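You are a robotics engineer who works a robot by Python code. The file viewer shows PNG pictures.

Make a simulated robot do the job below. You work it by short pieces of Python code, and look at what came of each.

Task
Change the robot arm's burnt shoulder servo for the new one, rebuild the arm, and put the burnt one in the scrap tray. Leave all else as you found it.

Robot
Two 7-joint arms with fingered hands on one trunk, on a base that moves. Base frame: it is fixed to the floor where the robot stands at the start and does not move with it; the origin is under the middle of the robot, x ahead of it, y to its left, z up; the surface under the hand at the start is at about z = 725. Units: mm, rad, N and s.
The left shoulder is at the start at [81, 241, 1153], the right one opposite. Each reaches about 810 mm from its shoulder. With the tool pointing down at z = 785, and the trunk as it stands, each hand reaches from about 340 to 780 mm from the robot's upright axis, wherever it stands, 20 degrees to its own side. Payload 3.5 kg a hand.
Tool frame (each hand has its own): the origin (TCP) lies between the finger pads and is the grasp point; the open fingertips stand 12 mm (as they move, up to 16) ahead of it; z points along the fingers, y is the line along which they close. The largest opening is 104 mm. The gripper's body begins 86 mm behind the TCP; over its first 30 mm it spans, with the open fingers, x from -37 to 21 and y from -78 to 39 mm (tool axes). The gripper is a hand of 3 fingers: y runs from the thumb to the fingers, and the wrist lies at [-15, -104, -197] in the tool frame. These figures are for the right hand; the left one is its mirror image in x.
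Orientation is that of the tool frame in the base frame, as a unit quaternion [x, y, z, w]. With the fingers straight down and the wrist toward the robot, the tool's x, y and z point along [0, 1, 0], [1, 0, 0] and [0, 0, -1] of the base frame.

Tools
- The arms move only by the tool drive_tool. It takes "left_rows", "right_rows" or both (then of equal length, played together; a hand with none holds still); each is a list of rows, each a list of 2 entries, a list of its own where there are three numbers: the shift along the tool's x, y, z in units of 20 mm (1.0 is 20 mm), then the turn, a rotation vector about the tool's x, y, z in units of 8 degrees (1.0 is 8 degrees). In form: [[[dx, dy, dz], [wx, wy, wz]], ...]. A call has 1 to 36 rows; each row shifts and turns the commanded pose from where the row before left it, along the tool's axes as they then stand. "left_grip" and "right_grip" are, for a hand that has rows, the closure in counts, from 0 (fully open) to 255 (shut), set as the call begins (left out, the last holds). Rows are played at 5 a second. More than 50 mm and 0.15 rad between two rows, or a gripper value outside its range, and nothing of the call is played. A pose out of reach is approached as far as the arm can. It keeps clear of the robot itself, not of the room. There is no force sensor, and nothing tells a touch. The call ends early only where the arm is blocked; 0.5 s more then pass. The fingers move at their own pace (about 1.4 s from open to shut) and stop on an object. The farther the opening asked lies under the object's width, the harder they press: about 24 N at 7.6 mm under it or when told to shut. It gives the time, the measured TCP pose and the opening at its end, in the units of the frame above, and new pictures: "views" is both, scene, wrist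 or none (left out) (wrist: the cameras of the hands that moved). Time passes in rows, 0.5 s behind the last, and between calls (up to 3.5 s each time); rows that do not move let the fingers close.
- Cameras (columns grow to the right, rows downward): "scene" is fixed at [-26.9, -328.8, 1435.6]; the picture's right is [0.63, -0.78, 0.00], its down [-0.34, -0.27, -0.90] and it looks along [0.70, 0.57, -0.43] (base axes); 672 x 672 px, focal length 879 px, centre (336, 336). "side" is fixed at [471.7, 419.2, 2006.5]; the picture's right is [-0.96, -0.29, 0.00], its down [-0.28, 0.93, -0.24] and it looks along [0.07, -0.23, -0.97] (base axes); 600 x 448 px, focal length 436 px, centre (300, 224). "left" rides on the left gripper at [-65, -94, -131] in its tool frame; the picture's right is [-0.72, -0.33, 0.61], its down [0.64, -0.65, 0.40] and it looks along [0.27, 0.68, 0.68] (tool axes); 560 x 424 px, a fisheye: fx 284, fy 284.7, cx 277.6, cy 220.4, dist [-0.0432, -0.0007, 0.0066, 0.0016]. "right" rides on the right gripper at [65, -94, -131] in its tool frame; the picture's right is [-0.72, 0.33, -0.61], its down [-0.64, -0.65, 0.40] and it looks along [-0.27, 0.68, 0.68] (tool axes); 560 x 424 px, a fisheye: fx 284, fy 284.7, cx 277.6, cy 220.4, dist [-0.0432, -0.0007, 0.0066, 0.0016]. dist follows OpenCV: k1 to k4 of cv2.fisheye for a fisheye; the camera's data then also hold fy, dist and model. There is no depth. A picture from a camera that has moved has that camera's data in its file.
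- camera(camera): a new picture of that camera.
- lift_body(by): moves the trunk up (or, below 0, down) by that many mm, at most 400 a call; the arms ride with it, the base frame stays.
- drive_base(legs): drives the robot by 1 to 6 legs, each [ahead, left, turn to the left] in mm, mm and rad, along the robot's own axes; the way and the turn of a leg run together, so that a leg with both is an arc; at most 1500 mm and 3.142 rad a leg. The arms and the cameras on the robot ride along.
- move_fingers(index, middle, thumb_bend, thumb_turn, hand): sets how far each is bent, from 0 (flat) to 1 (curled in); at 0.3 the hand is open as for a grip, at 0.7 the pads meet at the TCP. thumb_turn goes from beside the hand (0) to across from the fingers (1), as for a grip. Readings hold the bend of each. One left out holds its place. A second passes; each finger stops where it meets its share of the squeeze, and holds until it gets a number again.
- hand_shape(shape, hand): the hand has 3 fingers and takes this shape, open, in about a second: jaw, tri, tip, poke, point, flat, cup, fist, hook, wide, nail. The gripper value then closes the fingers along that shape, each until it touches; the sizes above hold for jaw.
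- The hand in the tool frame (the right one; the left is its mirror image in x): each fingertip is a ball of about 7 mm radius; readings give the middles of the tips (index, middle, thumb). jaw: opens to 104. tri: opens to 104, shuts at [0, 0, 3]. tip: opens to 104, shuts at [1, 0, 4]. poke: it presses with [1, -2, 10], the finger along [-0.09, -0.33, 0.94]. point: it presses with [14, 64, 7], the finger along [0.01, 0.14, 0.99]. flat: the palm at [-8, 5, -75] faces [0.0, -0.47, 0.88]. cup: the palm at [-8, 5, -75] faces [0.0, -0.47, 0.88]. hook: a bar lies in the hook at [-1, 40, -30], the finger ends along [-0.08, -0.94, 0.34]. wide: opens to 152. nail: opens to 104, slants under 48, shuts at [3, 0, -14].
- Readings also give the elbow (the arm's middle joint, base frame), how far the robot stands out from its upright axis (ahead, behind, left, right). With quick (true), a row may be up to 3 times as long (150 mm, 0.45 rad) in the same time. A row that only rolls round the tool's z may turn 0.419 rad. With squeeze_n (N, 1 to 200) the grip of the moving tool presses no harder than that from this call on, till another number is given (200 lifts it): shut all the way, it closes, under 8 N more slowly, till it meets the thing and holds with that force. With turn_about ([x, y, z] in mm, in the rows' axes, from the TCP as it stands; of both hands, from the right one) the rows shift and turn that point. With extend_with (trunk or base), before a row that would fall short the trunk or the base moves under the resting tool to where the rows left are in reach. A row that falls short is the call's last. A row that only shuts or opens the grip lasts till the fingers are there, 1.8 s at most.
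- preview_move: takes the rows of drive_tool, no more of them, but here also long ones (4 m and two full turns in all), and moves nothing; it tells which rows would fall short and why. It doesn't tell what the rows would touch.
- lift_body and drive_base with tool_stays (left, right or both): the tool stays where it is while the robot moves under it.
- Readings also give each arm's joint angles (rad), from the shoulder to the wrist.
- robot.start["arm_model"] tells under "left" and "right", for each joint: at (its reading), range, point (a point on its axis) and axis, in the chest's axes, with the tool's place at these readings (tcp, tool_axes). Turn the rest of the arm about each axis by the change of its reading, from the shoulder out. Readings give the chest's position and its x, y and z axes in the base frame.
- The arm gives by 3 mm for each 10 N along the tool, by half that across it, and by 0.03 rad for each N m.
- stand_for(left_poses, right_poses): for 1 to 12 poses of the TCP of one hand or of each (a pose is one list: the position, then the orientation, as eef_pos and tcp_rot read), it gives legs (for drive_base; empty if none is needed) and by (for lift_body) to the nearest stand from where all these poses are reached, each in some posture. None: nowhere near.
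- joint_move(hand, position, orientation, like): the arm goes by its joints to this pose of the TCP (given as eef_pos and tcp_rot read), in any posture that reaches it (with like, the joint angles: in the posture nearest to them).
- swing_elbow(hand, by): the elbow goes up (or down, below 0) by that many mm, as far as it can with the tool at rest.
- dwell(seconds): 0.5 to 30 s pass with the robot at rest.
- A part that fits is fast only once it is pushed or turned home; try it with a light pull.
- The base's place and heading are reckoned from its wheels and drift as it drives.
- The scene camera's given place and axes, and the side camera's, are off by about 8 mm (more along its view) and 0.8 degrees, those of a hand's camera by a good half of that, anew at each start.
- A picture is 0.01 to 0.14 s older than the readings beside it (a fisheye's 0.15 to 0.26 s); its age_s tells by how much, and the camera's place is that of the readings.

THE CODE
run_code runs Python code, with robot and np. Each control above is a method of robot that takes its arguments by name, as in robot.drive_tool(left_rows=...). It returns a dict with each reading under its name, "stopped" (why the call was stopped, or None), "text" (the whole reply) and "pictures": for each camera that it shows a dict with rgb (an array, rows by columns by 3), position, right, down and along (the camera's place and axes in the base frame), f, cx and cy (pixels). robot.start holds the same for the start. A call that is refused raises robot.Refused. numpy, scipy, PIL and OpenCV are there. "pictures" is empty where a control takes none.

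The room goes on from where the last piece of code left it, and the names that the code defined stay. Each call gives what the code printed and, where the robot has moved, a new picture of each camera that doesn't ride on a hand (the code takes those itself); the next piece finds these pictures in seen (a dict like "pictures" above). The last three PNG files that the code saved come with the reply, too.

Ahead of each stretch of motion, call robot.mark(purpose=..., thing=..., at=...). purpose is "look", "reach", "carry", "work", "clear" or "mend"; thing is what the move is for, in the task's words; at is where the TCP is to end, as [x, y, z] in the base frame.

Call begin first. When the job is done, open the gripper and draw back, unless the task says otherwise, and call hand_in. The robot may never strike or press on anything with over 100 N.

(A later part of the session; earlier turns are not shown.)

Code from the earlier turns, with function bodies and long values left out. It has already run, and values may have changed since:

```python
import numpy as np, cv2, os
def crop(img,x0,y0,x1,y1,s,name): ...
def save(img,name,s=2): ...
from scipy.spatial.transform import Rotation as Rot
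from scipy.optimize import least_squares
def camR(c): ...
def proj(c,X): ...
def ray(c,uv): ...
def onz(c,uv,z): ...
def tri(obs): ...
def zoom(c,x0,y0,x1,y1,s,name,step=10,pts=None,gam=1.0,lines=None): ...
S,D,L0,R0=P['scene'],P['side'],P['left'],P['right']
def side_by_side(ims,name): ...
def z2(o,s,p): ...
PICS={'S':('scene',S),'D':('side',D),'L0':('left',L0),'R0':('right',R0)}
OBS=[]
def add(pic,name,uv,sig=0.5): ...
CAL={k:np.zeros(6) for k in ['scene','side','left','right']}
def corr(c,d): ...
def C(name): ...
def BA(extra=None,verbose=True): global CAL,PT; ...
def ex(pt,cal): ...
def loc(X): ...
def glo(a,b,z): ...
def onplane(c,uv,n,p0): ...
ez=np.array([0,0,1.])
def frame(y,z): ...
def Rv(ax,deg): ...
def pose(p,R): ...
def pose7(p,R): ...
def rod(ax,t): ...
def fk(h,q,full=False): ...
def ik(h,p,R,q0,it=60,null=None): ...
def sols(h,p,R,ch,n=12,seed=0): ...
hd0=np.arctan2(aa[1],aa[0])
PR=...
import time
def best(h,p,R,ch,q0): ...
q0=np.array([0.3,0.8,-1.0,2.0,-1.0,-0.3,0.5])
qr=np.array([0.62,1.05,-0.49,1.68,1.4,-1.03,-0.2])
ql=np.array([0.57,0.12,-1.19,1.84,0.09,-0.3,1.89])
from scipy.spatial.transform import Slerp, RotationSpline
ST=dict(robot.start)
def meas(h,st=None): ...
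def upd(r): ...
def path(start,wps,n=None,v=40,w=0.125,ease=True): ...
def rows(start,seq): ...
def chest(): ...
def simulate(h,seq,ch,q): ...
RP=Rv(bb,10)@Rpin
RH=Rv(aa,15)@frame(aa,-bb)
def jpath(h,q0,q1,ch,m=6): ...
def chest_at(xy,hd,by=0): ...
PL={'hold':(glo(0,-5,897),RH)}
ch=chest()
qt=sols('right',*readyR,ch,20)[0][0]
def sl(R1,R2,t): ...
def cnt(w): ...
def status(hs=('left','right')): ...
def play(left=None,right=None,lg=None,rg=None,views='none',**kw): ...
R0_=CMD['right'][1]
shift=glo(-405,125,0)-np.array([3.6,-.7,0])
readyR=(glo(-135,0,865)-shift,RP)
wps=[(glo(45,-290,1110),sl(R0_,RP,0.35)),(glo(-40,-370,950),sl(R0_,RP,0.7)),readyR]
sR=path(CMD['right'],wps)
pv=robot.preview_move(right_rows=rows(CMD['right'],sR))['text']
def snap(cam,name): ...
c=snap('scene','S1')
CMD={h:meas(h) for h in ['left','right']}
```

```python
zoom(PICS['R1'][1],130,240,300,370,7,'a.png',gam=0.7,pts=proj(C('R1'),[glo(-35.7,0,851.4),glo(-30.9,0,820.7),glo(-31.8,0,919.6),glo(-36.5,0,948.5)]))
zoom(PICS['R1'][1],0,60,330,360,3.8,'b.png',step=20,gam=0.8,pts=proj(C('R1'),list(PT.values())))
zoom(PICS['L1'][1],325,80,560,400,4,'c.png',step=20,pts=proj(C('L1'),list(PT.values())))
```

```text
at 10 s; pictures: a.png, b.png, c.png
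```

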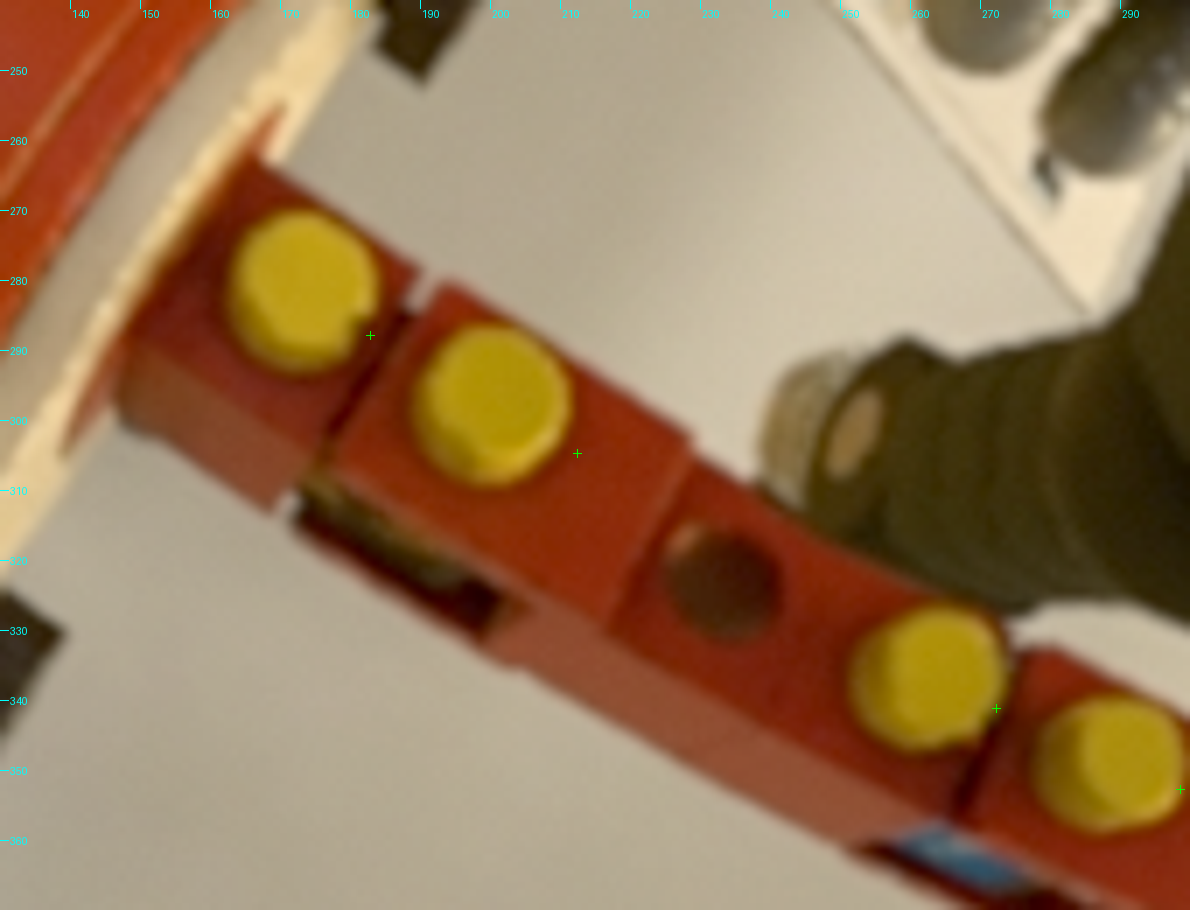

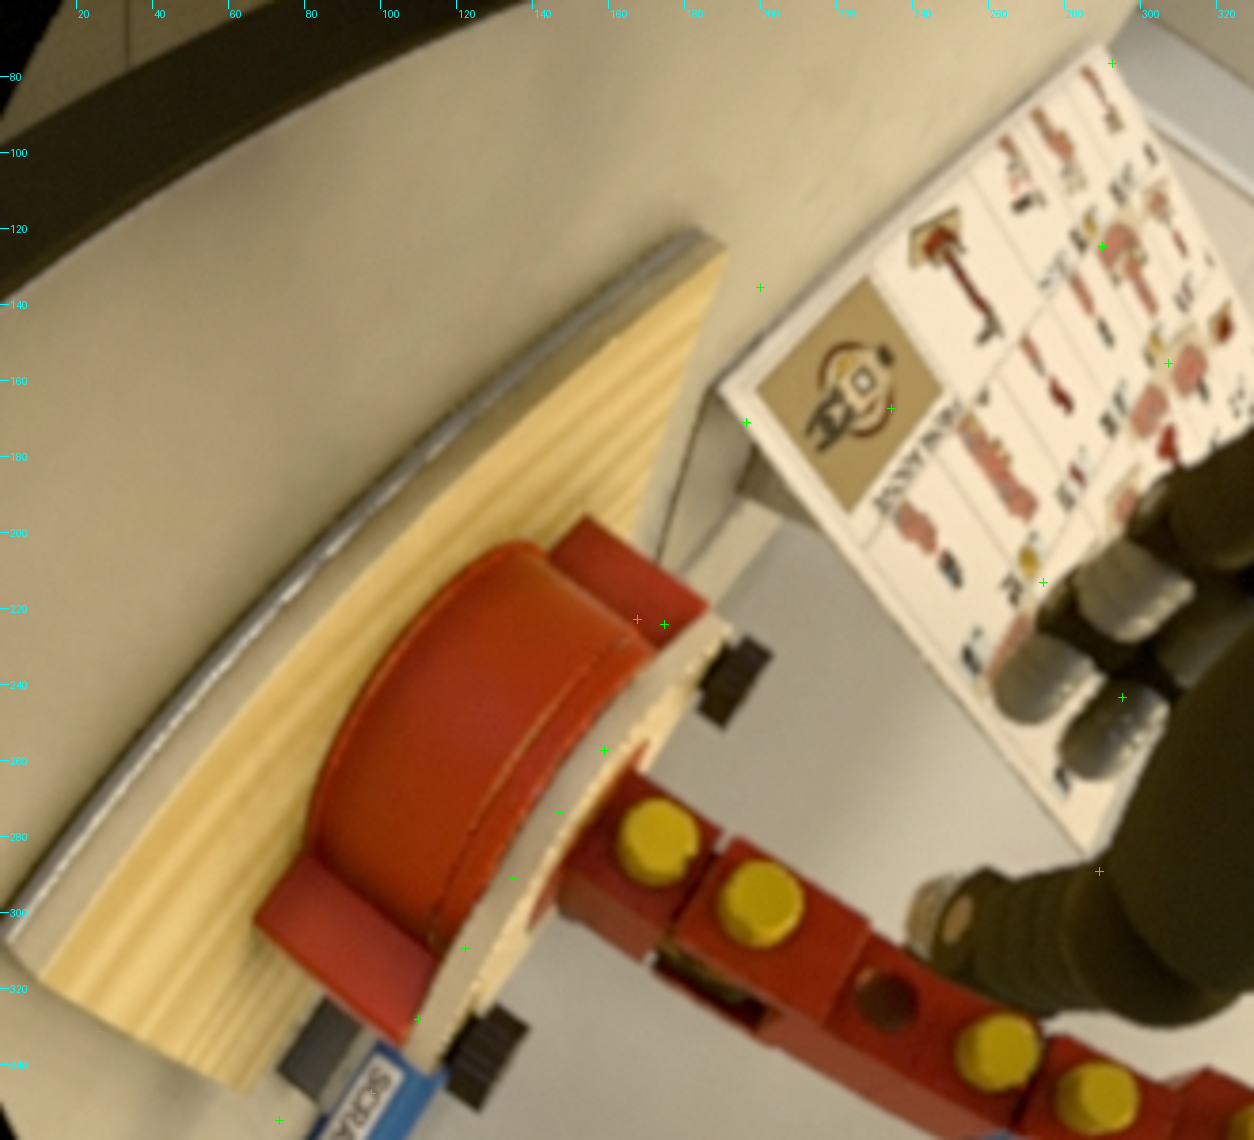

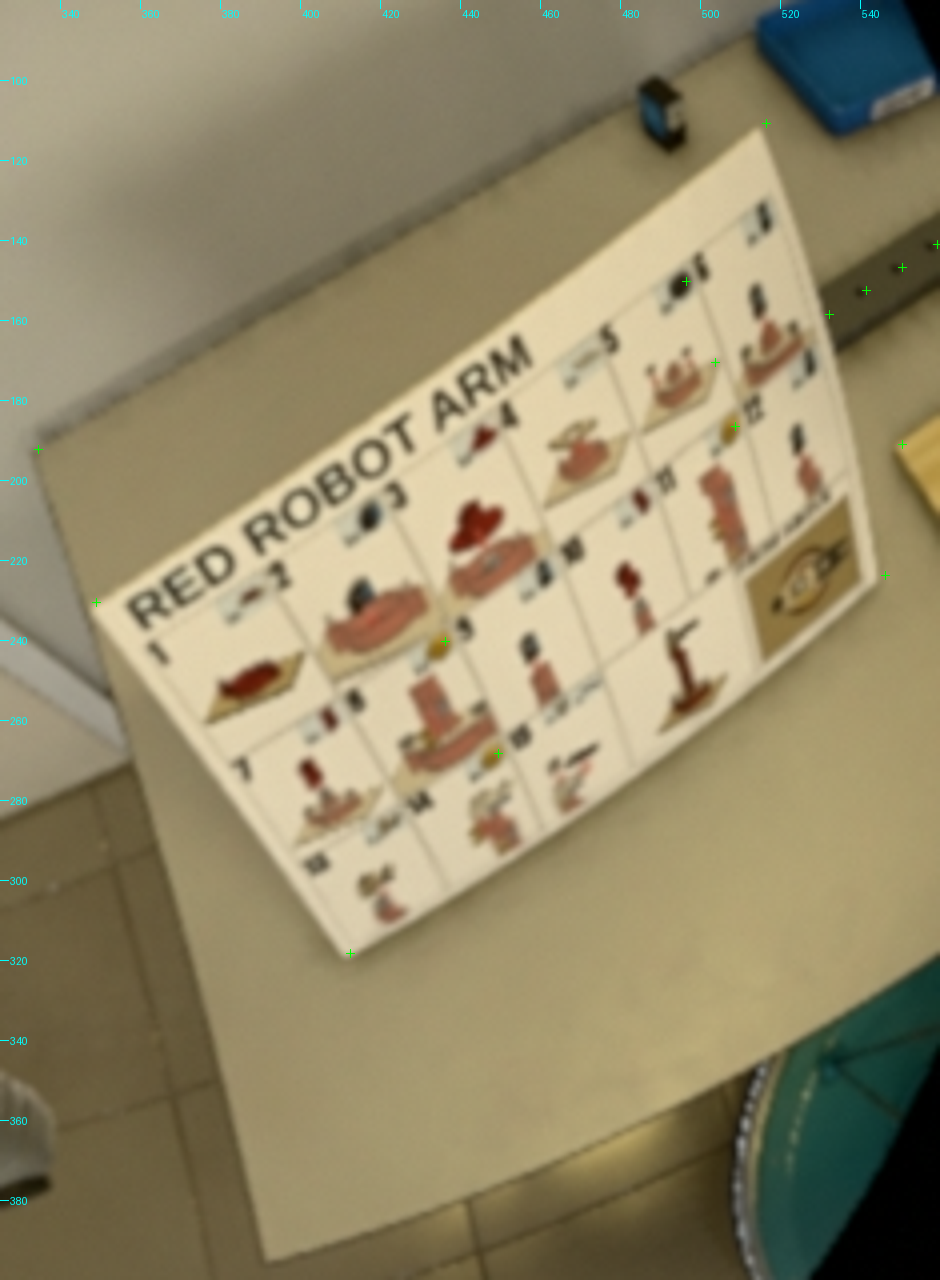

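```python
for n,p in dict(bNL=(729,249),bNR=(42,980),bFR=(247,1090),cBR=(718,386),cBL=(1101,43),y11=(1029,557),y8=(1156,346),y14=(1090,224),cTR=(1088,857)).items(): add('R1',n,z2((0,60),3.8,p),0.7 if n!='cTR' else 1.2)
for n,p in dict(cTL=(91,604),cTR=(761,126),cBL=(346,958),cBR=(878,579),y11=(729,430),y8=(438,646),y14=(492,757),k5=(680,286),tFL=(34,453),h2=(860,294),h3=(897,270),h4=(932,247),bFL=(896,447)).items(): add('L1',n,z2((325,80),4,p),0.7)
for n,p in dict(lo=(308,277),up=(499,394),elo=(940,666),eup=(1125,750),hole=(722,585)).items(): add('R1',n,z2((130,240),7,p),0.5)
for n,p in dict(up=z2((280,440),6,(245,553)),lo=z2((280,440),6,(267,682)),elo=z2((280,440),6,(263,222)),eup=z2((280,440),6,(240,88)),hole=z2((280,440),6,(317,337))).items(): add('S',n,p,0.5)
EP0={'S','D','L0','R0'}; T0=np.zeros(3); DP={}
def is0(n): return n in EP0 or PICS[n][0] in('scene','side')
def camx(n,cal,T,dp=None):
    k,c=PICS[n]; d=cal[k]
    if dp is not None: d=d+dp
    o=corr(c,d)
    if is0(n):
        Rz=rod([0,0,1],T[2]); pv=np.array([215.,360,0]); o['position']=Rz@(o['position']-pv)+pv+[T[0],T[1],0]
        for a in('right','down','along'): o[a]=Rz@o[a]
    return o
def C(n): return camx(n,CAL,T0,DP.get(n))
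SG={'scene':np.array([5,5,8,.009,.009,.009]),'side':np.array([5,5,8,.009,.009,.009]),'left':np.array([3,3,4,.005,.005,.005]),'right':np.array([3,3,4,.005,.005,.005])}
TIPOBS=[]
def BA(extra=None,verbose=True,show=None):
    global CAL,PT,T0,DP
    names=sorted({o[1] for o in OBS}); names=[n for n in names if sum(o[1]==n for o in OBS)>1]
    ks=['scene','side','left','right']; ob=[o for o in OBS if o[1] in names]
    X0=[tri([(C(o[0]),o[2]) for o in ob if o[1]==n])[0] for n in names]
    pics=sorted({o[0] for o in ob}); wp=[p for p in pics if PICS[p][0] in('left','right')]
    sT=np.array([5,5,.01]); sD=np.array([.25,.25,.25,.001,.001,.001]); ix={n:i for i,n in enumerate(names)}
    G={p:(np.array([ix[o[1]] for o in ob if o[0]==p]),np.array([o[2] for o in ob if o[0]==p]),np.array([o[3] for o in ob if o[0]==p])[:,None]) for p in pics}
    n0=27+6*len(wp)
    def un(x): return {k:x[6*i:6*i+6]*SG[k] for i,k in enumerate(ks)},x[24:27]*sT,{p:x[27+6*i:33+6*i]*sD for i,p in enumerate(wp)},x[n0:].reshape(-1,3)
    def f(x):
        cal,T,dp,X=un(x); r=[x[:n0]]
        for p in pics: r.append(((proj(camx(p,cal,T,dp.get(p)),X[G[p][0]])-G[p][1])/G[p][2]).ravel())
        for p,Xw,uv,sg in TIPOBS: r.append((proj(camx(p,cal,T),Xw)[0]-uv)/sg)
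        if extra: r.append(np.array(extra({n:X[i] for n,i in ix.items()},cal)))
        return np.concatenate(r)
    x0=np.r_[np.concatenate([CAL[k]/SG[k] for k in ks]),T0/sT,np.concatenate([DP.get(p,np.zeros(6))/sD for p in wp]),np.concatenate(X0)]
    s=least_squares(f,x0,loss='soft_l1',f_scale=2,max_nfev=25)
    CAL,T0,DP,X=un(s.x); PT={n:X[i] for n,i in ix.items()}
    cov=np.linalg.pinv(s.jac.T@s.jac); sd=np.sqrt(np.diag(cov))
    if verbose:
        for i,k in enumerate(ks): print(k,CAL[k][:3],np.degrees(CAL[k][3:]),'sd',sd[6*i:6*i+3]*SG[k][:3])
        print('T0',T0[:2],np.degrees(T0[2]),'cost',s.cost,len(s.fun)-len(s.x))
        for n in names:
            if show is None or n in show: print(n,loc(PT[n]),'sd',sd[n0+3*ix[n]:n0+3*ix[n]+3].round(1),[(o[0],np.round(proj(C(o[0]),PT[n])[0]-o[2],1).tolist()) for o in ob if o[1]==n])
    return s
t0=time.time(); s=BA(ex); print(time.time()-t0)
def tipsw(n): c=PICS[n][1]; p,R=c['tool']; return np.array([p+R@t for t in c['tips']])
def ballout(c,X,r):
    d=X-c['position']; d/=np.linalg.norm(d); u=np.cross(d,[0.3,0.2,1]); u/=np.linalg.norm(u); v=np.cross(d,u)
    return proj(c,[X+r*(np.cos(t)*u+np.sin(t)*v) for t in np.linspace(0,2*np.pi,25)])
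zoom(PICS['R1'][1],220,200,330,330,8,'a.png',gam=0.7,lines=[ballout(C('R1'),X,7) for X in tipsw('R1')])
zoom(PICS['S1'][1],170,490,290,600,8,'b.png',gam=0.7,lines=[ballout(C('S1'),X,7) for X in tipsw('R1')])
```

```text
scene [  3.58   4.39 -16.1 ] [-0.17  0.17 -0.25] sd [2.34 2.85 4.31]
side [2.92 0.9  2.51] [ 0.02 -0.34  0.48] sd [3.68 3.43 4.46]
left [1.68 3.01 7.72] [-0.32  0.33  0.18] sd [2.29 2.06 2.98]
right [ 0.51 -0.31 -3.31] [-0.14 -0.11 -0.13] sd [1.96 1.94 2.57]
T0 [ 0.11 -0.7 ] 0.1463624249128245 cost 21.626533981203345 137
bFL [ 91.32 121.78 736.84] sd [2.6 2.3 2.3] [('D', [0.1, 0.1]), ('L0', [-0.2, -0.1]), ('L1', [0.2, -0.1])]
bFR [  91.02 -119.15  736.77] sd [2.8 1.9 2.3] [('L0', [-0.4, 0.4]), ('R0', [-0.1, -0.1]), ('R1', [0.1, 0.4])]
bNL [-90.38 117.5  736.86] sd [2.4 2.1 2.2] [('L0', [0.1, -0.0]), ('R0', [-0.4, 0.1]), ('S', [0.4, -0.1]), ('R1', [0.0, -0.2])]
bNR [ -88.19 -120.46  736.97] sd [2.6 1.9 2.2] [('D', [0.0, -0.5]), ('L0', [-0.1, 0.0]), ('R0', [-0.2, -0.4]), ('R1', [-0.2, -0.1])]
cBL [-17.36 602.36 728.4 ] sd [2.5 3.3 2.5] [('S', [-0.4, 0.7]), ('D', [-0.6, -0.4]), ('R1', [-0.1, -0.3]), ('L1', [-0.3, -0.4])]
cBR [ 28.56 184.68 728.21] sd [2.4 2.1 2.5] [('S', [-0.4, 0.6]), ('D', [-0.2, 0.0]), ('L0', [-0.2, -0.3]), ('R1', [0.7, 1.0]), ('L1', [-0.0, 0.1])]
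cFoot [219.4  205.04 723.03] sd [3.6 2.7 3.7] [('S', [-0.0, 0.1]), ('L0', [0.1, -0.1]), ('R0', [-0.1, -0.3])]
cTL [132.09 618.49 988.32] sd [2.7 3.  2.1] [('S', [0.1, -0.3]), ('D', [0.0, -0.4]), ('L1', [-0.1, 0.4])]
cTR [177.17 200.28 988.36] sd [2.4 2.  2.1] [('S', [0.1, -0.3]), ('D', [0.2, 0.1]), ('L0', [0.0, -0.2]), ('R0', [-0.2, 0.3]), ('R1', [-0.7, -0.6]), ('L1', [-0.1, 0.1])]
elo [-31.59  -0.31 910.59] sd [2.4 1.8 1.9] [('R1', [-0.1, 0.1]), ('S', [-0.1, -0.1])]
eup [-35.81   0.13 939.31] sd [2.4 1.8 1.9] [('R1', [0.1, -0.0]), ('S', [0.1, 0.0])]
h1 [194.   111.78 742.69] sd [2.6 2.  2.6] [('D', [-0.0, -0.1]), ('L0', [0.2, 0.2]), ('R0', [0.1, -0.1]), ('S', [-0.0, -0.1])]
h2 [193.21  71.97 742.69] sd [2.6 1.9 2.6] [('D', [-0.2, 0.0]), ('L0', [0.1, 0.1]), ('R0', [-0.1, 0.0]), ('S', [0.1, -0.1]), ('L1', [0.2, -0.2])]
h3 [192.54  31.77 742.68] sd [2.6 1.9 2.6] [('D', [-0.1, 0.0]), ('L0', [0.2, 0.1]), ('R0', [0.0, 0.0]), ('S', [0.0, -0.2]), ('L1', [-0.1, -0.1])]
h4 [191.72  -8.55 742.71] sd [2.6 1.9 2.6] [('D', [-0.1, 0.0]), ('R0', [0.0, 0.0]), ('S', [-0.0, 0.2]), ('L1', [-0.1, -0.0])]
h5 [190.92 -48.61 742.69] sd [2.7 1.9 2.6] [('D', [-0.0, 0.0]), ('R0', [-0.0, 0.0])]
h6 [189.83 -88.89 742.69] sd [2.7 1.9 2.6] [('D', [0.0, 0.1]), ('R0', [0.1, -0.0])]
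hole [-19.87  -0.92 881.37] sd [2.5 1.7 2. ] [('R1', [0.3, -0.2]), ('S', [0.3, 0.2])]
k5 [148.07 284.86 952.94] sd [2.4 2.1 2.2] [('S', [0.0, -0.1]), ('D', [0.2, 0.3]), ('L0', [-0.0, 0.0]), ('R0', [0.1, 0.3]), ('L1', [-0.1, -0.1])]
lo [-31.74  -0.97 811.5 ] sd [2.6 1.8 2.1] [('R1', [-0.6, 0.2]), ('S', [-0.5, -0.5])]
nA [  0.76  66.11 806.98] sd [2.4 2.  2.3] [('D', [-0.0, -0.1]), ('L0', [-0.2, -0.4]), ('S', [-0.1, 0.1])]
nB [  1.16 -65.99 806.97] sd [2.5 1.8 2.3] [('D', [0.2, -0.1]), ('L0', [0.1, -0.2]), ('R0', [-0.0, -0.3]), ('S', [-0.0, 0.0])]
pf [  12.89  -30.93 1067.6 ] sd [2.3 1.8 1.9] [('D', [0.3, -0.1]), ('L0', [-0.0, 0.1]), ('R0', [0.2, -0.3]), ('S', [-0.1, 0.2])]
pn [ -13.46  -31.23 1067.55] sd [2.3 1.8 1.9] [('D', [0.3, -0.0]), ('L0', [-0.1, -0.2]), ('R0', [-0.0, -0.1]), ('S', [-0.0, 0.0])]
tFL [453.26 704.61 716.7 ] sd [5.5 4.1 6. ] [('D', [-0.0, -0.1]), ('R0', [-0.2, 0.1]), ('L1', [-0.1, -0.1])]
up [-35.08  -0.28 840.67] sd [2.5 1.8 2. ] [('R1', [0.3, -0.1]), ('S', [0.3, 0.2])]
y11 [104.43 280.46 876.61] sd [2.3 2.2 2.2] [('S', [-0.1, -0.4]), ('D', [0.1, 0.6]), ('L0', [0.1, 0.2]), ('R0', [0.2, 0.4]), ('R1', [-0.3, 0.6]), ('L1', [-0.0, 0.2])]
y14 [ 38.75 476.01 800.99] sd [2.4 2.8 2.5] [('S', [0.0, 0.1]), ('D', [0.1, 0.3]), ('L0', [0.2, -0.2]), ('R1', [0.1, 0.3]), ('L1', [-0.1, 0.1])]
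y8 [ 82.72 480.45 877.82] sd [2.4 2.7 2.3] [('S', [0.4, -0.2]), ('D', [0.2, 0.1]), ('L0', [0.0, 0.1]), ('R1', [0.2, -0.6]), ('L1', [0.0, -0.1])]
2.9729344844818115
at 10 s; pictures: a.png, b.png
```

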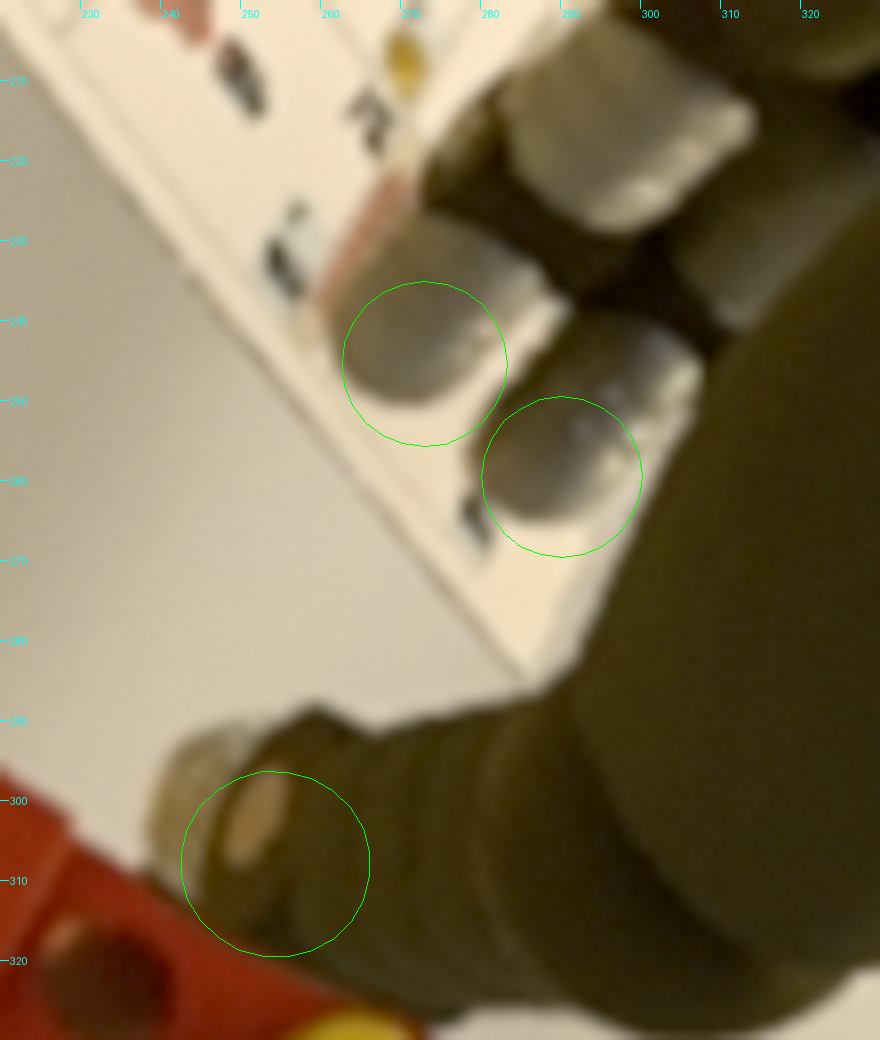

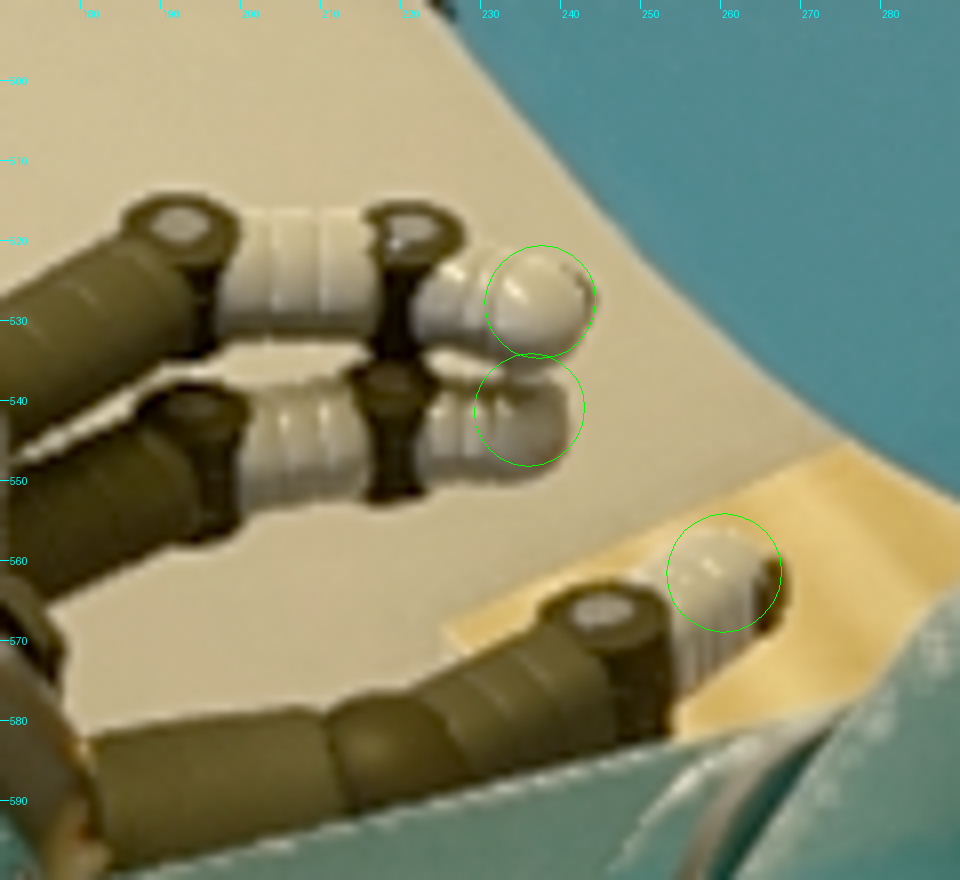

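```python
for n,h in (('R0','right'),('L0','left')):
    PICS[n][1]['tool']=meas(h,robot.start); PICS[n][1]['tips']=robot.start[h+'_fingertips']
def raw(n): return corr(PICS[n][1],CAL[PICS[n][0]])
ims=[zoom(PICS['R0'][1],270,180,330,240,8,None,gam=0.8,lines=[ballout(raw('R0'),X,6.5) for X in tipsw('R0')]),
zoom(PICS['R0'][1],200,320,260,380,8,None,gam=0.8,lines=[ballout(raw('R0'),X,7.3) for X in tipsw('R0')]),
zoom(S,515,150,575,210,8,None,gam=0.8,lines=[ballout(corr(S,CAL['scene']),X,7.3) for X in tipsw('R0')])]
side_by_side(ims,'a.png')
ims=[zoom(PICS['L0'][1],220,180,280,240,8,None,gam=0.8,lines=[ballout(raw('L0'),X,6.5) for X in tipsw('L0')]),
zoom(PICS['L0'][1],290,325,350,385,8,None,gam=0.8,lines=[ballout(raw('L0'),X,7.3) for X in tipsw('L0')]),
zoom(S,585,130,645,190,8,None,gam=0.8,lines=[ballout(corr(S,CAL['scene']),X,6.5) for X in tipsw('R0')])]
side_by_side(ims,'b.png')
```

```text
at 10 s; pictures: a.png, b.png
```

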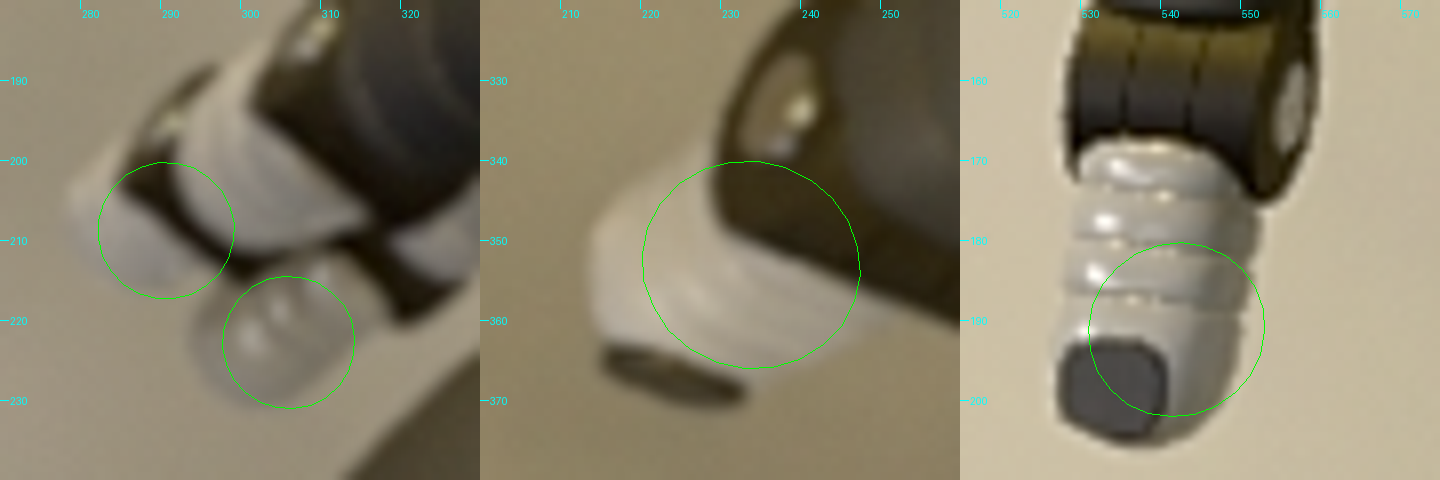

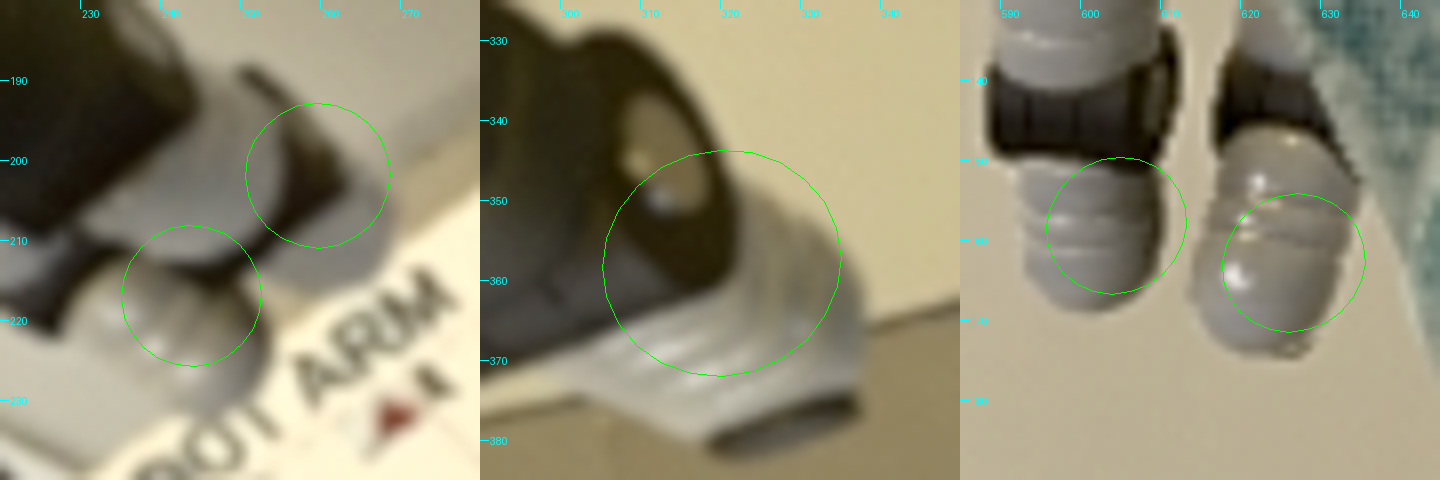

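```python
for n in ['R0','R1','L0','L1']:
    c=PICS[n][1]; p,R=c['tool']; print(n,R.T@(c['position']-p),(R.T@camR(c)).T.round(4).ravel().tolist())
r=robot.camera(camera='right'); print(r['text'],r['taken']); c=r['pictures']['right']; print({k:v for k,v in c.items() if k!='rgb'})
print({k:v for k,v in PICS['R1'][1].items() if k!='rgb'})
r=robot.preview_move(right_rows=[[[0,0,0],[0,0,0]]]); print(r)
print(tipsw('R1'))
```

```text
R0 [  64.8  -96.  -131.3] [-0.7193, 0.3244, -0.6143, -0.64, -0.6533, 0.4045, -0.2701, 0.6841, 0.6775]
R1 [  65.16  -93.85 -132.2 ] [-0.7181, 0.3273, -0.6142, -0.6421, -0.652, 0.4032, -0.2685, 0.6839, 0.6784]
L0 [ -64.4  -95.2 -130.3] [-0.7201, -0.3247, 0.6132, 0.6395, -0.6536, 0.4048, 0.2694, 0.6836, 0.6783]
L1 [ -64.97  -95.09 -129.9 ] [-0.7193, -0.3249, 0.6141, 0.6401, -0.6533, 0.4042, 0.2699, 0.6838, 0.6779]
taken 
{'position': array([289.1, 107.7, 822.4]), 'right': array([-0.38,  0.44,  0.81]), 'down': array([ 0.33, -0.76,  0.56]), 'along': array([0.86, 0.48, 0.15]), 'f': 284.0, 'cx': 277.6, 'cy': 220.4, 'fy': 284.7, 'dist': array([-0.04, -0.  ,  0.01,  0.  ]), 'model': 'fisheye', 'age_s': 0.204}
{'position': array([289.1, 107.7, 822.4]), 'right': array([-0.38,  0.44,  0.81]), 'down': array([ 0.33, -0.76,  0.56]), 'along': array([0.86, 0.48, 0.15]), 'f': 284.0, 'cx': 277.6, 'cy': 220.4, 'fy': 284.7, 'dist': array([-0.04, -0.  ,  0.01,  0.  ]), 'model': 'fisheye', 'age_s': 0.204, 'tool': (array([449.7, 162.6, 863.9]), array([[-0.17,  0.25,  0.95],
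       [ 0.04,  0.97, -0.25],
       [-0.99,  0.  , -0.17]])), 'tips': [[5.5, 22.9, 4.4], [-10.7, 22.9, 4.0], [-0.6, -24.5, 3.2]]}
{'stopped': None, 'text': 'every row is in reach\nright fingertips at the last pose, as now bent (base frame): [[458.0, 185.0, 858.0], [461.0, 184.0, 874.0], [446.0, 139.0, 864.0]]', 'every row is in reach': '', 'right fingertips at the last pose, as now bent (base frame)': [[458.0, 185.0, 858.0], [461.0, 184.0, 874.0], [446.0, 139.0, 864.0]], 'pictures': {}}
[[458.78 183.9  857.74]
 [461.1  183.28 873.77]
 [446.64 138.08 863.93]]
at 10 s; pictures: scene, side
```

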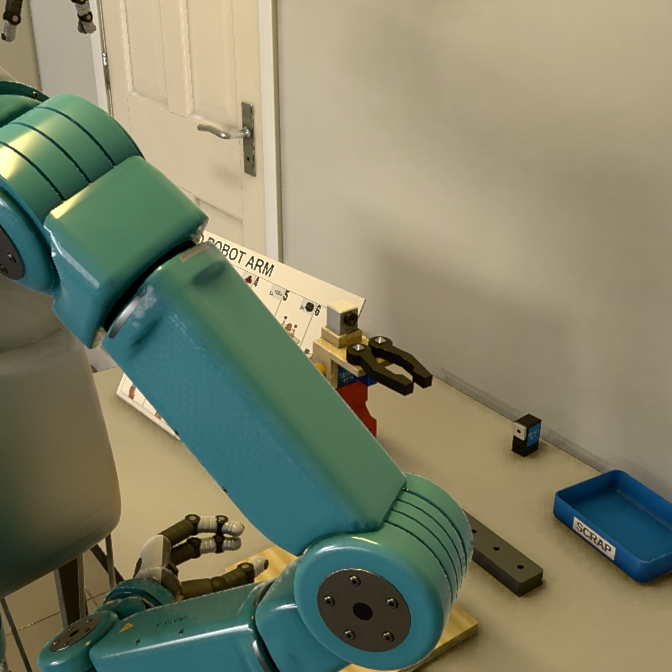

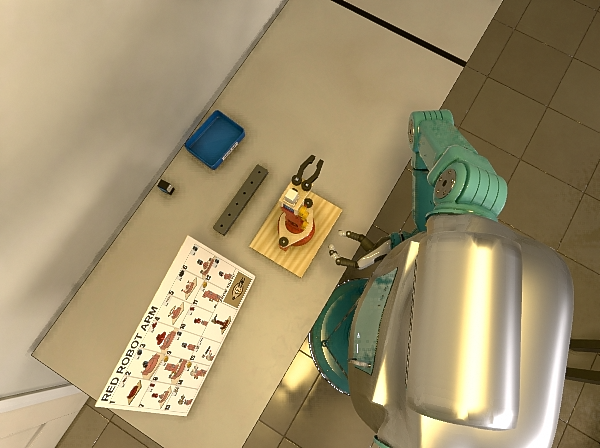

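```python
def orth(R): u,s,vt=np.linalg.svd(R); return u@vt
PM={'right':np.array([64.8,-94.4,-131.]),'left':np.array([-64.8,-94.4,-131.])}
RM={'right':orth(np.array([[-0.7192,0.3253,-0.614],[-0.6404,-0.653,0.4042],[-0.2695,0.6839,0.678]]).T),'left':orth(np.array([[-0.7192,-0.3253,0.614],[0.6404,-0.653,0.4042],[0.2695,0.6839,0.678]]).T)}
def toolc(h,c): R=camR(c)@RM[h].T; return c['position']-R@PM[h],R
for n in ['R0','R1','L0','L1']:
    h,c=PICS[n]; c['toolr']=c['tool']; c['tool']=toolc(h,c); print(n,c['tool'][0],c['toolr'][0])
def snap(cam,name):
    c=dict(robot.camera(camera=cam)['pictures'][cam])
    if cam in('left','right'):
        c['toolr']=meas(cam); c['tool']=toolc(cam,c); c['tips']=ST[cam+'_fingertips']; c['cmd']=CMD[cam]
        p,R=c['tool']; print(name,'tool(cam)',loc(p),'minus cmd',loc(p)-loc(CMD[cam][0]),'rot',np.degrees(Rot.from_matrix(R@CMD[cam][1].T).as_rotvec()),'minus reading',loc(p)-loc(c['toolr'][0]))
    PICS[name]=(cam,c); return c
TIPOBS=[]
def tipobs(pic,src,uvs,sg=1.3,pre=False):
    X=tipsw(src)
    for x,uv in zip(X,uvs):
        if uv is not None: TIPOBS.append((pic,x,np.array(uv,float),sg,pre))
tipobs('R0','R0',[(286.9,208.7),(301.9,222.9),(226.8,352.8)],pre=True)
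tipobs('L0','L0',[(260.6,207.9),(245.3,223),(323.6,363.8)],pre=True)
tipobs('R1','R1',[(270.4,241.4),(287.5,256),(249.8,301.3)])
tipobs('S1','R1',[(234.5,543.5),(237.5,528.1),(260.9,563.1)],1.0)
print(proj(corr(S,CAL['scene']),tipsw('R0')))
tipobs('S','R0',[(622.8,165.9),(601.5,160.4),(538.5,194.8)] if proj(corr(S,CAL['scene']),tipsw('R0'))[0,0]>612 else [(601.5,160.4),(622.8,165.9),(538.5,194.8)],1.3,pre=True)
def BA(extra=None,verbose=True,show=None):
    global CAL,PT,T0,DP
    names=sorted({o[1] for o in OBS}); names=[n for n in names if sum(o[1]==n for o in OBS)>1]
    ks=['scene','side','left','right']; ob=[o for o in OBS if o[1] in names]
    X0=[PT[n] if n in PT else tri([(C(o[0]),o[2]) for o in ob if o[1]==n])[0] for n in names]
    pics=sorted({o[0] for o in ob}); wp=[p for p in pics if PICS[p][0] in('left','right')]
    sT=np.array([5,5,.01]); sD=np.array([.25,.25,.25,.001,.001,.001]); ix={n:i for i,n in enumerate(names)}
    G={p:(np.array([ix[o[1]] for o in ob if o[0]==p]),np.array([o[2] for o in ob if o[0]==p]),np.array([o[3] for o in ob if o[0]==p])[:,None]) for p in pics}
    n0=27+6*len(wp)
    def un(x): return {k:x[6*i:6*i+6]*SG[k] for i,k in enumerate(ks)},x[24:27]*sT,{p:x[27+6*i:33+6*i]*sD for i,p in enumerate(wp)},x[n0:].reshape(-1,3)
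    def tipres(cal,T): 
        cs={}
        for p,Xw,uv,sg,pre in TIPOBS:
            if p not in cs: cs[p]=camx(p,cal,T*(0 if pre else 1))
        return [(proj(cs[p],Xw)[0]-uv)/sg for p,Xw,uv,sg,pre in TIPOBS]
    def f(x):
        cal,T,dp,X=un(x); r=[x[:n0]]
        for p in pics: r.append(((proj(camx(p,cal,T,dp.get(p)),X[G[p][0]])-G[p][1])/G[p][2]).ravel())
        r+=tipres(cal,T)
        if extra: r.append(np.array(extra({n:X[i] for n,i in ix.items()},cal)))
        return np.concatenate(r)
    x0=np.r_[np.concatenate([CAL[k]/SG[k] for k in ks]),T0/sT,np.concatenate([DP.get(p,np.zeros(6))/sD for p in wp]),np.concatenate(X0)]
    s=least_squares(f,x0,loss='soft_l1',f_scale=2,max_nfev=20)
    CAL,T0,DP,X=un(s.x); PT={n:X[i] for n,i in ix.items()}
    cov=np.linalg.pinv(s.jac.T@s.jac); sd=np.sqrt(np.diag(cov))
    if verbose:
        for i,k in enumerate(ks): print(k,CAL[k][:3],np.degrees(CAL[k][3:]),'sd',sd[6*i:6*i+3]*SG[k][:3])
        print('T0',T0[:2],np.degrees(T0[2]),'cost',s.cost,len(s.fun)-len(s.x))
        print('tips',[(o[0],(r*o[3]).round(1).tolist()) for o,r in zip(TIPOBS,tipres(CAL,T0))])
        print('DP',{p:(d[:3].round(2).tolist(),np.degrees(d[3:]).round(2).tolist()) for p,d in DP.items()})
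        for n in names:
            if show is None or n in show: print(n,loc(PT[n]),'sd',sd[n0+3*ix[n]:n0+3*ix[n]+3].round(1),[(o[0],np.round(proj(C(o[0]),PT[n])[0]-o[2],1).tolist()) for o in ob if o[1]==n])
    return s
s=BA(ex,show=['up','lo','elo','eup','hole','nA','nB','h5','h6','bNL','bNR','bFL','bFR','pf','pn'])
```

```text
R0 [ 559.33  -88.1  1269.07] [ 560.9  -88.  1268.7]
R1 [448.66 163.47 863.64] [449.7 162.6 863.9]
L0 [ 448.53  347.26 1297.33] [ 449.4  346.9 1298.1]
L1 [ 664.19  699.7  1297.02] [ 664.9  699.8 1298.1]
[[603.96 158.14]
 [626.15 162.8 ]
 [541.1  191.29]]
scene [  3.72   2.06 -19.3 ] [-0.22  0.23 -0.15] sd [1.76 1.68 1.79]
side [ 2.13 -1.09  1.45] [ 0.04 -0.21  0.56] sd [3.22 3.1  2.59]
left [ 0.41 -0.07  6.5 ] [-0.35  0.53  0.36] sd [0.65 0.77 1.14]
right [ 3.73  0.69 -4.65] [-0.26 -0.19 -0.09] sd [0.52 0.62 1.  ]
T0 [-0.26  1.12] 0.0870806348871383 cost 30.34020826727744 167
tips [('R0', [-0.2, -0.5]), ('R0', [0.3, -0.7]), ('R0', [1.1, -0.7]), ('L0', [0.6, -0.1]), ('L0', [0.2, -0.3]), ('L0', [-1.0, -0.5]), ('R1', [-0.8, 0.4]), ('R1', [-0.7, -0.0]), ('R1', [0.8, 2.5]), ('S1', [1.4, -0.6]), ('S1', [-0.3, 1.3]), ('S1', [-0.6, 0.0]), ('S', [-0.4, 0.3]), ('S', [0.4, -0.5]), ('S', [-0.0, -0.5])]
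DP {'L0': ([0.06, 0.02, -0.03], [-0.01, 0.04, 0.01]), 'L1': ([-0.03, 0.03, 0.02], [-0.01, -0.02, 0.0]), 'R0': ([-0.01, -0.1, 0.01], [0.02, 0.0, 0.02]), 'R1': ([-0.01, 0.07, -0.03], [-0.03, -0.01, -0.02])}
bFL [ 89.58 119.96 739.72] sd [1.6 1.6 1. ] [('D', [0.1, 0.1]), ('L0', [-0.2, -0.1]), ('L1', [0.1, -0.1])]
bFR [  88.53 -120.58  739.62] sd [1.8 1.2 0.9] [('L0', [-0.4, 0.3]), ('R0', [-0.2, -0.1]), ('R1', [0.1, 0.5])]
bNL [-91.87 116.49 739.74] sd [1.2 1.1 0.9] [('L0', [0.1, 0.0]), ('R0', [-0.4, -0.0]), ('S', [0.4, -0.1]), ('R1', [-0.0, -0.3])]
bNR [ -90.39 -121.43  739.84] sd [1.4 0.9 0.9] [('D', [0.0, -0.5]), ('L0', [-0.1, -0.0]), ('R0', [-0.2, -0.4]), ('R1', [-0.2, -0.0])]
elo [-33.23  -1.54 913.45] sd [1.  0.7 0.6] [('R1', [-0.1, 0.1]), ('S', [-0.1, -0.1])]
eup [-37.41  -1.1  942.18] sd [0.9 0.7 0.6] [('R1', [0.1, -0.0]), ('S', [0.1, 0.0])]
h5 [188.67 -50.47 745.42] sd [1.6 1.2 1.4] [('D', [-0.0, 0.0]), ('R0', [0.0, 0.0])]
h6 [187.47 -90.71 745.42] sd [1.6 1.2 1.4] [('D', [0.0, 0.1]), ('R0', [0.1, 0.0])]
hole [-21.55  -2.18 884.2 ] sd [1.  0.7 0.6] [('R1', [0.3, -0.2]), ('S', [0.3, 0.2])]
lo [-33.5   -2.17 814.34] sd [1.2 0.7 0.7] [('R1', [-0.6, 0.2]), ('S', [-0.5, -0.5])]
nA [ -0.77  64.85 809.71] sd [1.3 1.1 1.2] [('D', [-0.0, -0.1]), ('L0', [-0.2, -0.4]), ('S', [-0.1, 0.1])]
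nB [ -0.75 -67.25 809.7 ] sd [1.3 0.9 1.2] [('D', [0.2, -0.1]), ('L0', [0.2, -0.2]), ('R0', [-0.1, -0.4]), ('S', [-0.0, 0.0])]
pf [  11.62  -32.04 1070.15] sd [1.2 0.9 0.8] [('D', [0.3, -0.2]), ('L0', [0.2, 0.1]), ('R0', [0.1, -0.5]), ('S', [-0.0, 0.2])]
pn [ -14.7   -32.25 1070.11] sd [1.1 0.9 0.8] [('D', [0.3, -0.1]), ('L0', [0.2, -0.1]), ('R0', [-0.1, -0.4]), ('S', [0.0, 0.1])]
up [-36.79  -1.48 843.52] sd [1.1 0.7 0.6] [('R1', [0.3, -0.1]), ('S', [0.3, 0.2])]
at 10 s; pictures: none, as the robot has not moved
```

```python
from scipy.ndimage import map_coordinates, gaussian_filter
from scipy.spatial import ConvexHull
O=(PT['nA']+PT['nB'])/2; O[2]=0
bb=PT['nA']-PT['nB']; bb[2]=0; bb/=np.linalg.norm(bb); aa=np.array([bb[1],-bb[0],0]); print(O,np.degrees(np.arctan2(aa[1],aa[0])))
def seg(p,q,n=8,m=0.12):
    p=np.array(p,float);q=np.array(q,float); t=np.linspace(m,1-m,n)[:,None]; return p+t*(q-p)
def perp(ax):
    u=np.cross(ax,[0.01,0.02,1.]) if abs(ax[2])<0.9 else np.cross(ax,[0.,1,0]); u/=np.linalg.norm(u); return u,np.cross(ax,u)
def cylsil(cam,p0,p1,r,n=10,m=0.1,sides=(1,-1)):
    ax=(p1-p0)/np.linalg.norm(p1-p0); v=cam['position']-p0; v=v-ax*(v@ax); d=np.linalg.norm(v); v/=d; w=np.cross(ax,v); c=min(r/d,.999); s=np.sqrt(1-c*c)
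    return [seg(p0+r*(c*v+k*s*w),p1+r*(c*v+k*s*w),n,m) for k in sides]
def arc(cam,p,ax,r,t0,t1,n=12):
    # angle 0 = side of the circle nearest the camera
    v=cam['position']-p; v=v-ax*(v@ax); v/=np.linalg.norm(v); w=np.cross(ax,v); t=np.radians(np.linspace(t0,t1,n))[:,None]
    return p+r*(np.cos(t)*v+np.sin(t)*w)
def findedges(img,uv,nrm,w,chan=None):
    ts=np.arange(-w-1,w+1.01,0.25); P_=uv[:,None,:]+nrm[:,None,:]*ts[None,:,None]
    tg=np.c_[-nrm[:,1],nrm[:,0]]
    V=0
    for k in(-0.7,0,0.7):
        Q=P_+k*tg[:,None,:]; V=V+np.stack([map_coordinates(img[...,ch_],[Q[...,1]-.5,Q[...,0]-.5],order=1,mode='nearest') for ch_ in range(3)],-1)/3
    g=np.linalg.norm(V[:,4:]-V[:,:-4],axis=-1); tt=ts[2:-2]
    gw=g*np.exp(-0.5*(tt/(w*1.2))**2); gw[:,:2]=0; gw[:,-2:]=0
    i=gw.argmax(1); off=[];st=[]
    for k,j in enumerate(i):
        lo,hi=max(0,j-4),min(len(tt),j+5); ww=np.maximum(g[k,lo:hi]-0.6*g[k,lo:hi].max(),0); off.append((ww*tt[lo:hi]).sum()/max(ww.sum(),1e-9)); st.append(g[k,j])
    return np.array(off),np.array(st)
def edgefit(model,par,sig,pics,ws=(3,2,1.5),thr=5,cams=None,verbose=True):
    keys=[k for k in par if k in sig]; x0=np.array([par[k] for k in keys],float); sg=np.array([sig[k] for k in keys]); x=x0.copy()
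    cams=cams or {p:C(p) for p in pics}; imgs={p:gaussian_filter(cams[p]['rgb'].astype(float),(0.5,0.5,0)) for p in pics}
    def PP(x): d=dict(par); d.update(zip(keys,x)); return d
    for w in ws:
        tg={}
        for p in pics:
            U=[];N=[]
            for cv in model(PP(x),p,cams[p]):
                uv=proj(cams[p],cv); t=np.gradient(uv,axis=0); t/=np.linalg.norm(t,axis=1)[:,None]+1e-9; U.append(uv); N.append(np.c_[-t[:,1],t[:,0]])
            U=np.vstack(U);N=np.vstack(N); off,st=findedges(imgs[p],U,N,w); tg[p]=(U+N*off[:,None],N,np.clip((st-thr)/(2*thr),0,1))
        def f(x):
            r=[(x-x0)/sg]
            for p in pics: r.append(((proj(cams[p],np.vstack(model(PP(x),p,cams[p])))-tg[p][0])*tg[p][1]).sum(1)*tg[p][2]/0.5)
            return np.concatenate(r)
        s=least_squares(f,x,loss='cauchy',f_scale=1.5,x_scale=sg); x=s.x
    sd=np.sqrt(np.diag(np.linalg.pinv(s.jac.T@s.jac)))
    if verbose: print({k:'%.2f±%.2f'%(a,b) for k,a,b in zip(keys,x,sd)},'rms px %.2f'%(np.sqrt(np.mean(s.fun[len(x):]**2))*0.5))
    return PP(x)
def showfit(model,par,p,name=None,pad=15,size=900,gam=0.7,cam=None):
    cam=cam or C(p); L=[proj(cam,cv) for cv in model(par,p,cam)]; U=np.vstack(L); lo=np.floor(U.min(0)-pad); hi=np.ceil(U.max(0)+pad)
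    return zoom(cam,lo[0],lo[1],hi[0],hi[1],size/max(hi-lo),name,gam=gam,lines=L)
def toyframe(q):
    Rz=rod([0,0,1],np.radians(q['yaw'])); return glo(q['a0'],q['b0'],0),Rz@np.c_[aa,bb,ez]
def toy(q,p,cam):
    o,R=toyframe(q); T=lambda X:o+np.array(X,float)@R.T; out=[]; A=R[:,0]
    sa,sb,fa,fb,la=q['sa'],q['sb'],q['fa'],q['fb'],q['la']; zp,zs,zf,zt,zw=q['zp'],q['zs'],q['zf'],q['zt'],q['zw']
    cb=(cam['position']-o)@R[:,1]; s=-1 if cb<0 else 1
    E=[((-sa,s*sb,zp),(-sa,s*sb,zs)),((sa,s*sb,zp+4),(sa,s*sb,zs)),((-sa,s*sb,zs),(sa,s*sb,zs)),
       ((-fa,s*fb,zf),(-fa,s*fb,zt)),((fa,s*fb,zf),(fa,s*fb,zt)),((-fa,-s*fb,zf+(22 if p=='S' else 0)),(-fa,-s*fb,zt)),((-fa,-fb,zt),(-fa,fb,zt)),
       ((-la,s*fb,zt+3),(-la,s*fb,zt+50)),((la,s*fb,zt+3),(la,s*fb,zt+25)),((-la,-s*fb,zt+5),(-la,-s*fb,zt+16)),
       ((-q['wa'],s*fb,zw),(q['wa'],s*fb,zw))]
    if p=='S': E+=[((-sa,s*sb,zp),(sa,s*sb,zp)),((-q['wa'],s*fb,zf),(-q['wa'],s*fb,zw)),((q['wa'],s*fb,zf),(q['wa'],s*fb,zw))]
    else: E+=[((-sa,-s*sb,zp+1),(-sa,-s*sb,zs)),((-fa,-fb,zf),(-fa,fb,zf))]
    out=[T(seg(a,b)) for a,b in E]
    for z,a1,a2 in((q['zlo'],q['alo'],sa),(q['zup'],q['aup'],fa),(q['zel'],q['ael'],q['ael']-q['aup']+fa)):
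        p0=T((-a1+1,0,z)); p1=T((-a2,0,z))
        out+=[arc(cam,T((-a1+0.4,0,z)),A,q['r']-0.4,100,260),arc(cam,p1,A,q['r'],-75,75)]
        if p=='S': out+=cylsil(cam,p0,p1,q['r'],4)
    return out
TQ=dict(a0=0,b0=0,yaw=0,sa=20.5,sb=15.3,fa=23.3,fb=15.3,la=19.3,zp=798,zs=826.5,zf=828,zt=869,zw=861.5,wa=15.7,zlo=814.3,zup=843.5,zel=913.5,alo=32,aup=36,ael=32,r=8.5)
sig={k:2. for k in TQ}; sig['yaw']=1.
TQ=edgefit(toy,TQ,sig,['S','R1'],ws=(2,2,1.5,1.2))
side_by_side([showfit(toy,TQ,'S',size=1000),showfit(toy,TQ,'R1',size=1000)],'a.png')
```

```text
[574.   130.11   0.  ] -14.766507163528317
{'a0': '-0.86±0.13', 'b0': '-0.80±0.09', 'yaw': '0.34±0.20', 'sa': '20.85±0.25', 'sb': '16.11±0.15', 'fa': '24.38±0.17', 'fb': '15.69±0.09', 'la': '19.84±0.16', 'zp': '796.78±0.41', 'zs': '827.12±0.22', 'zf': '829.35±0.19', 'zt': '871.48±0.17', 'zw': '863.04±0.22', 'wa': '16.32±0.22', 'zlo': '814.59±0.17', 'zup': '843.57±0.18', 'zel': '914.44±0.13', 'alo': '33.10±0.31', 'aup': '36.71±0.24', 'ael': '33.07±0.23', 'r': '8.89±0.08'} rms px 0.40
at 10 s; pictures: a.png
```

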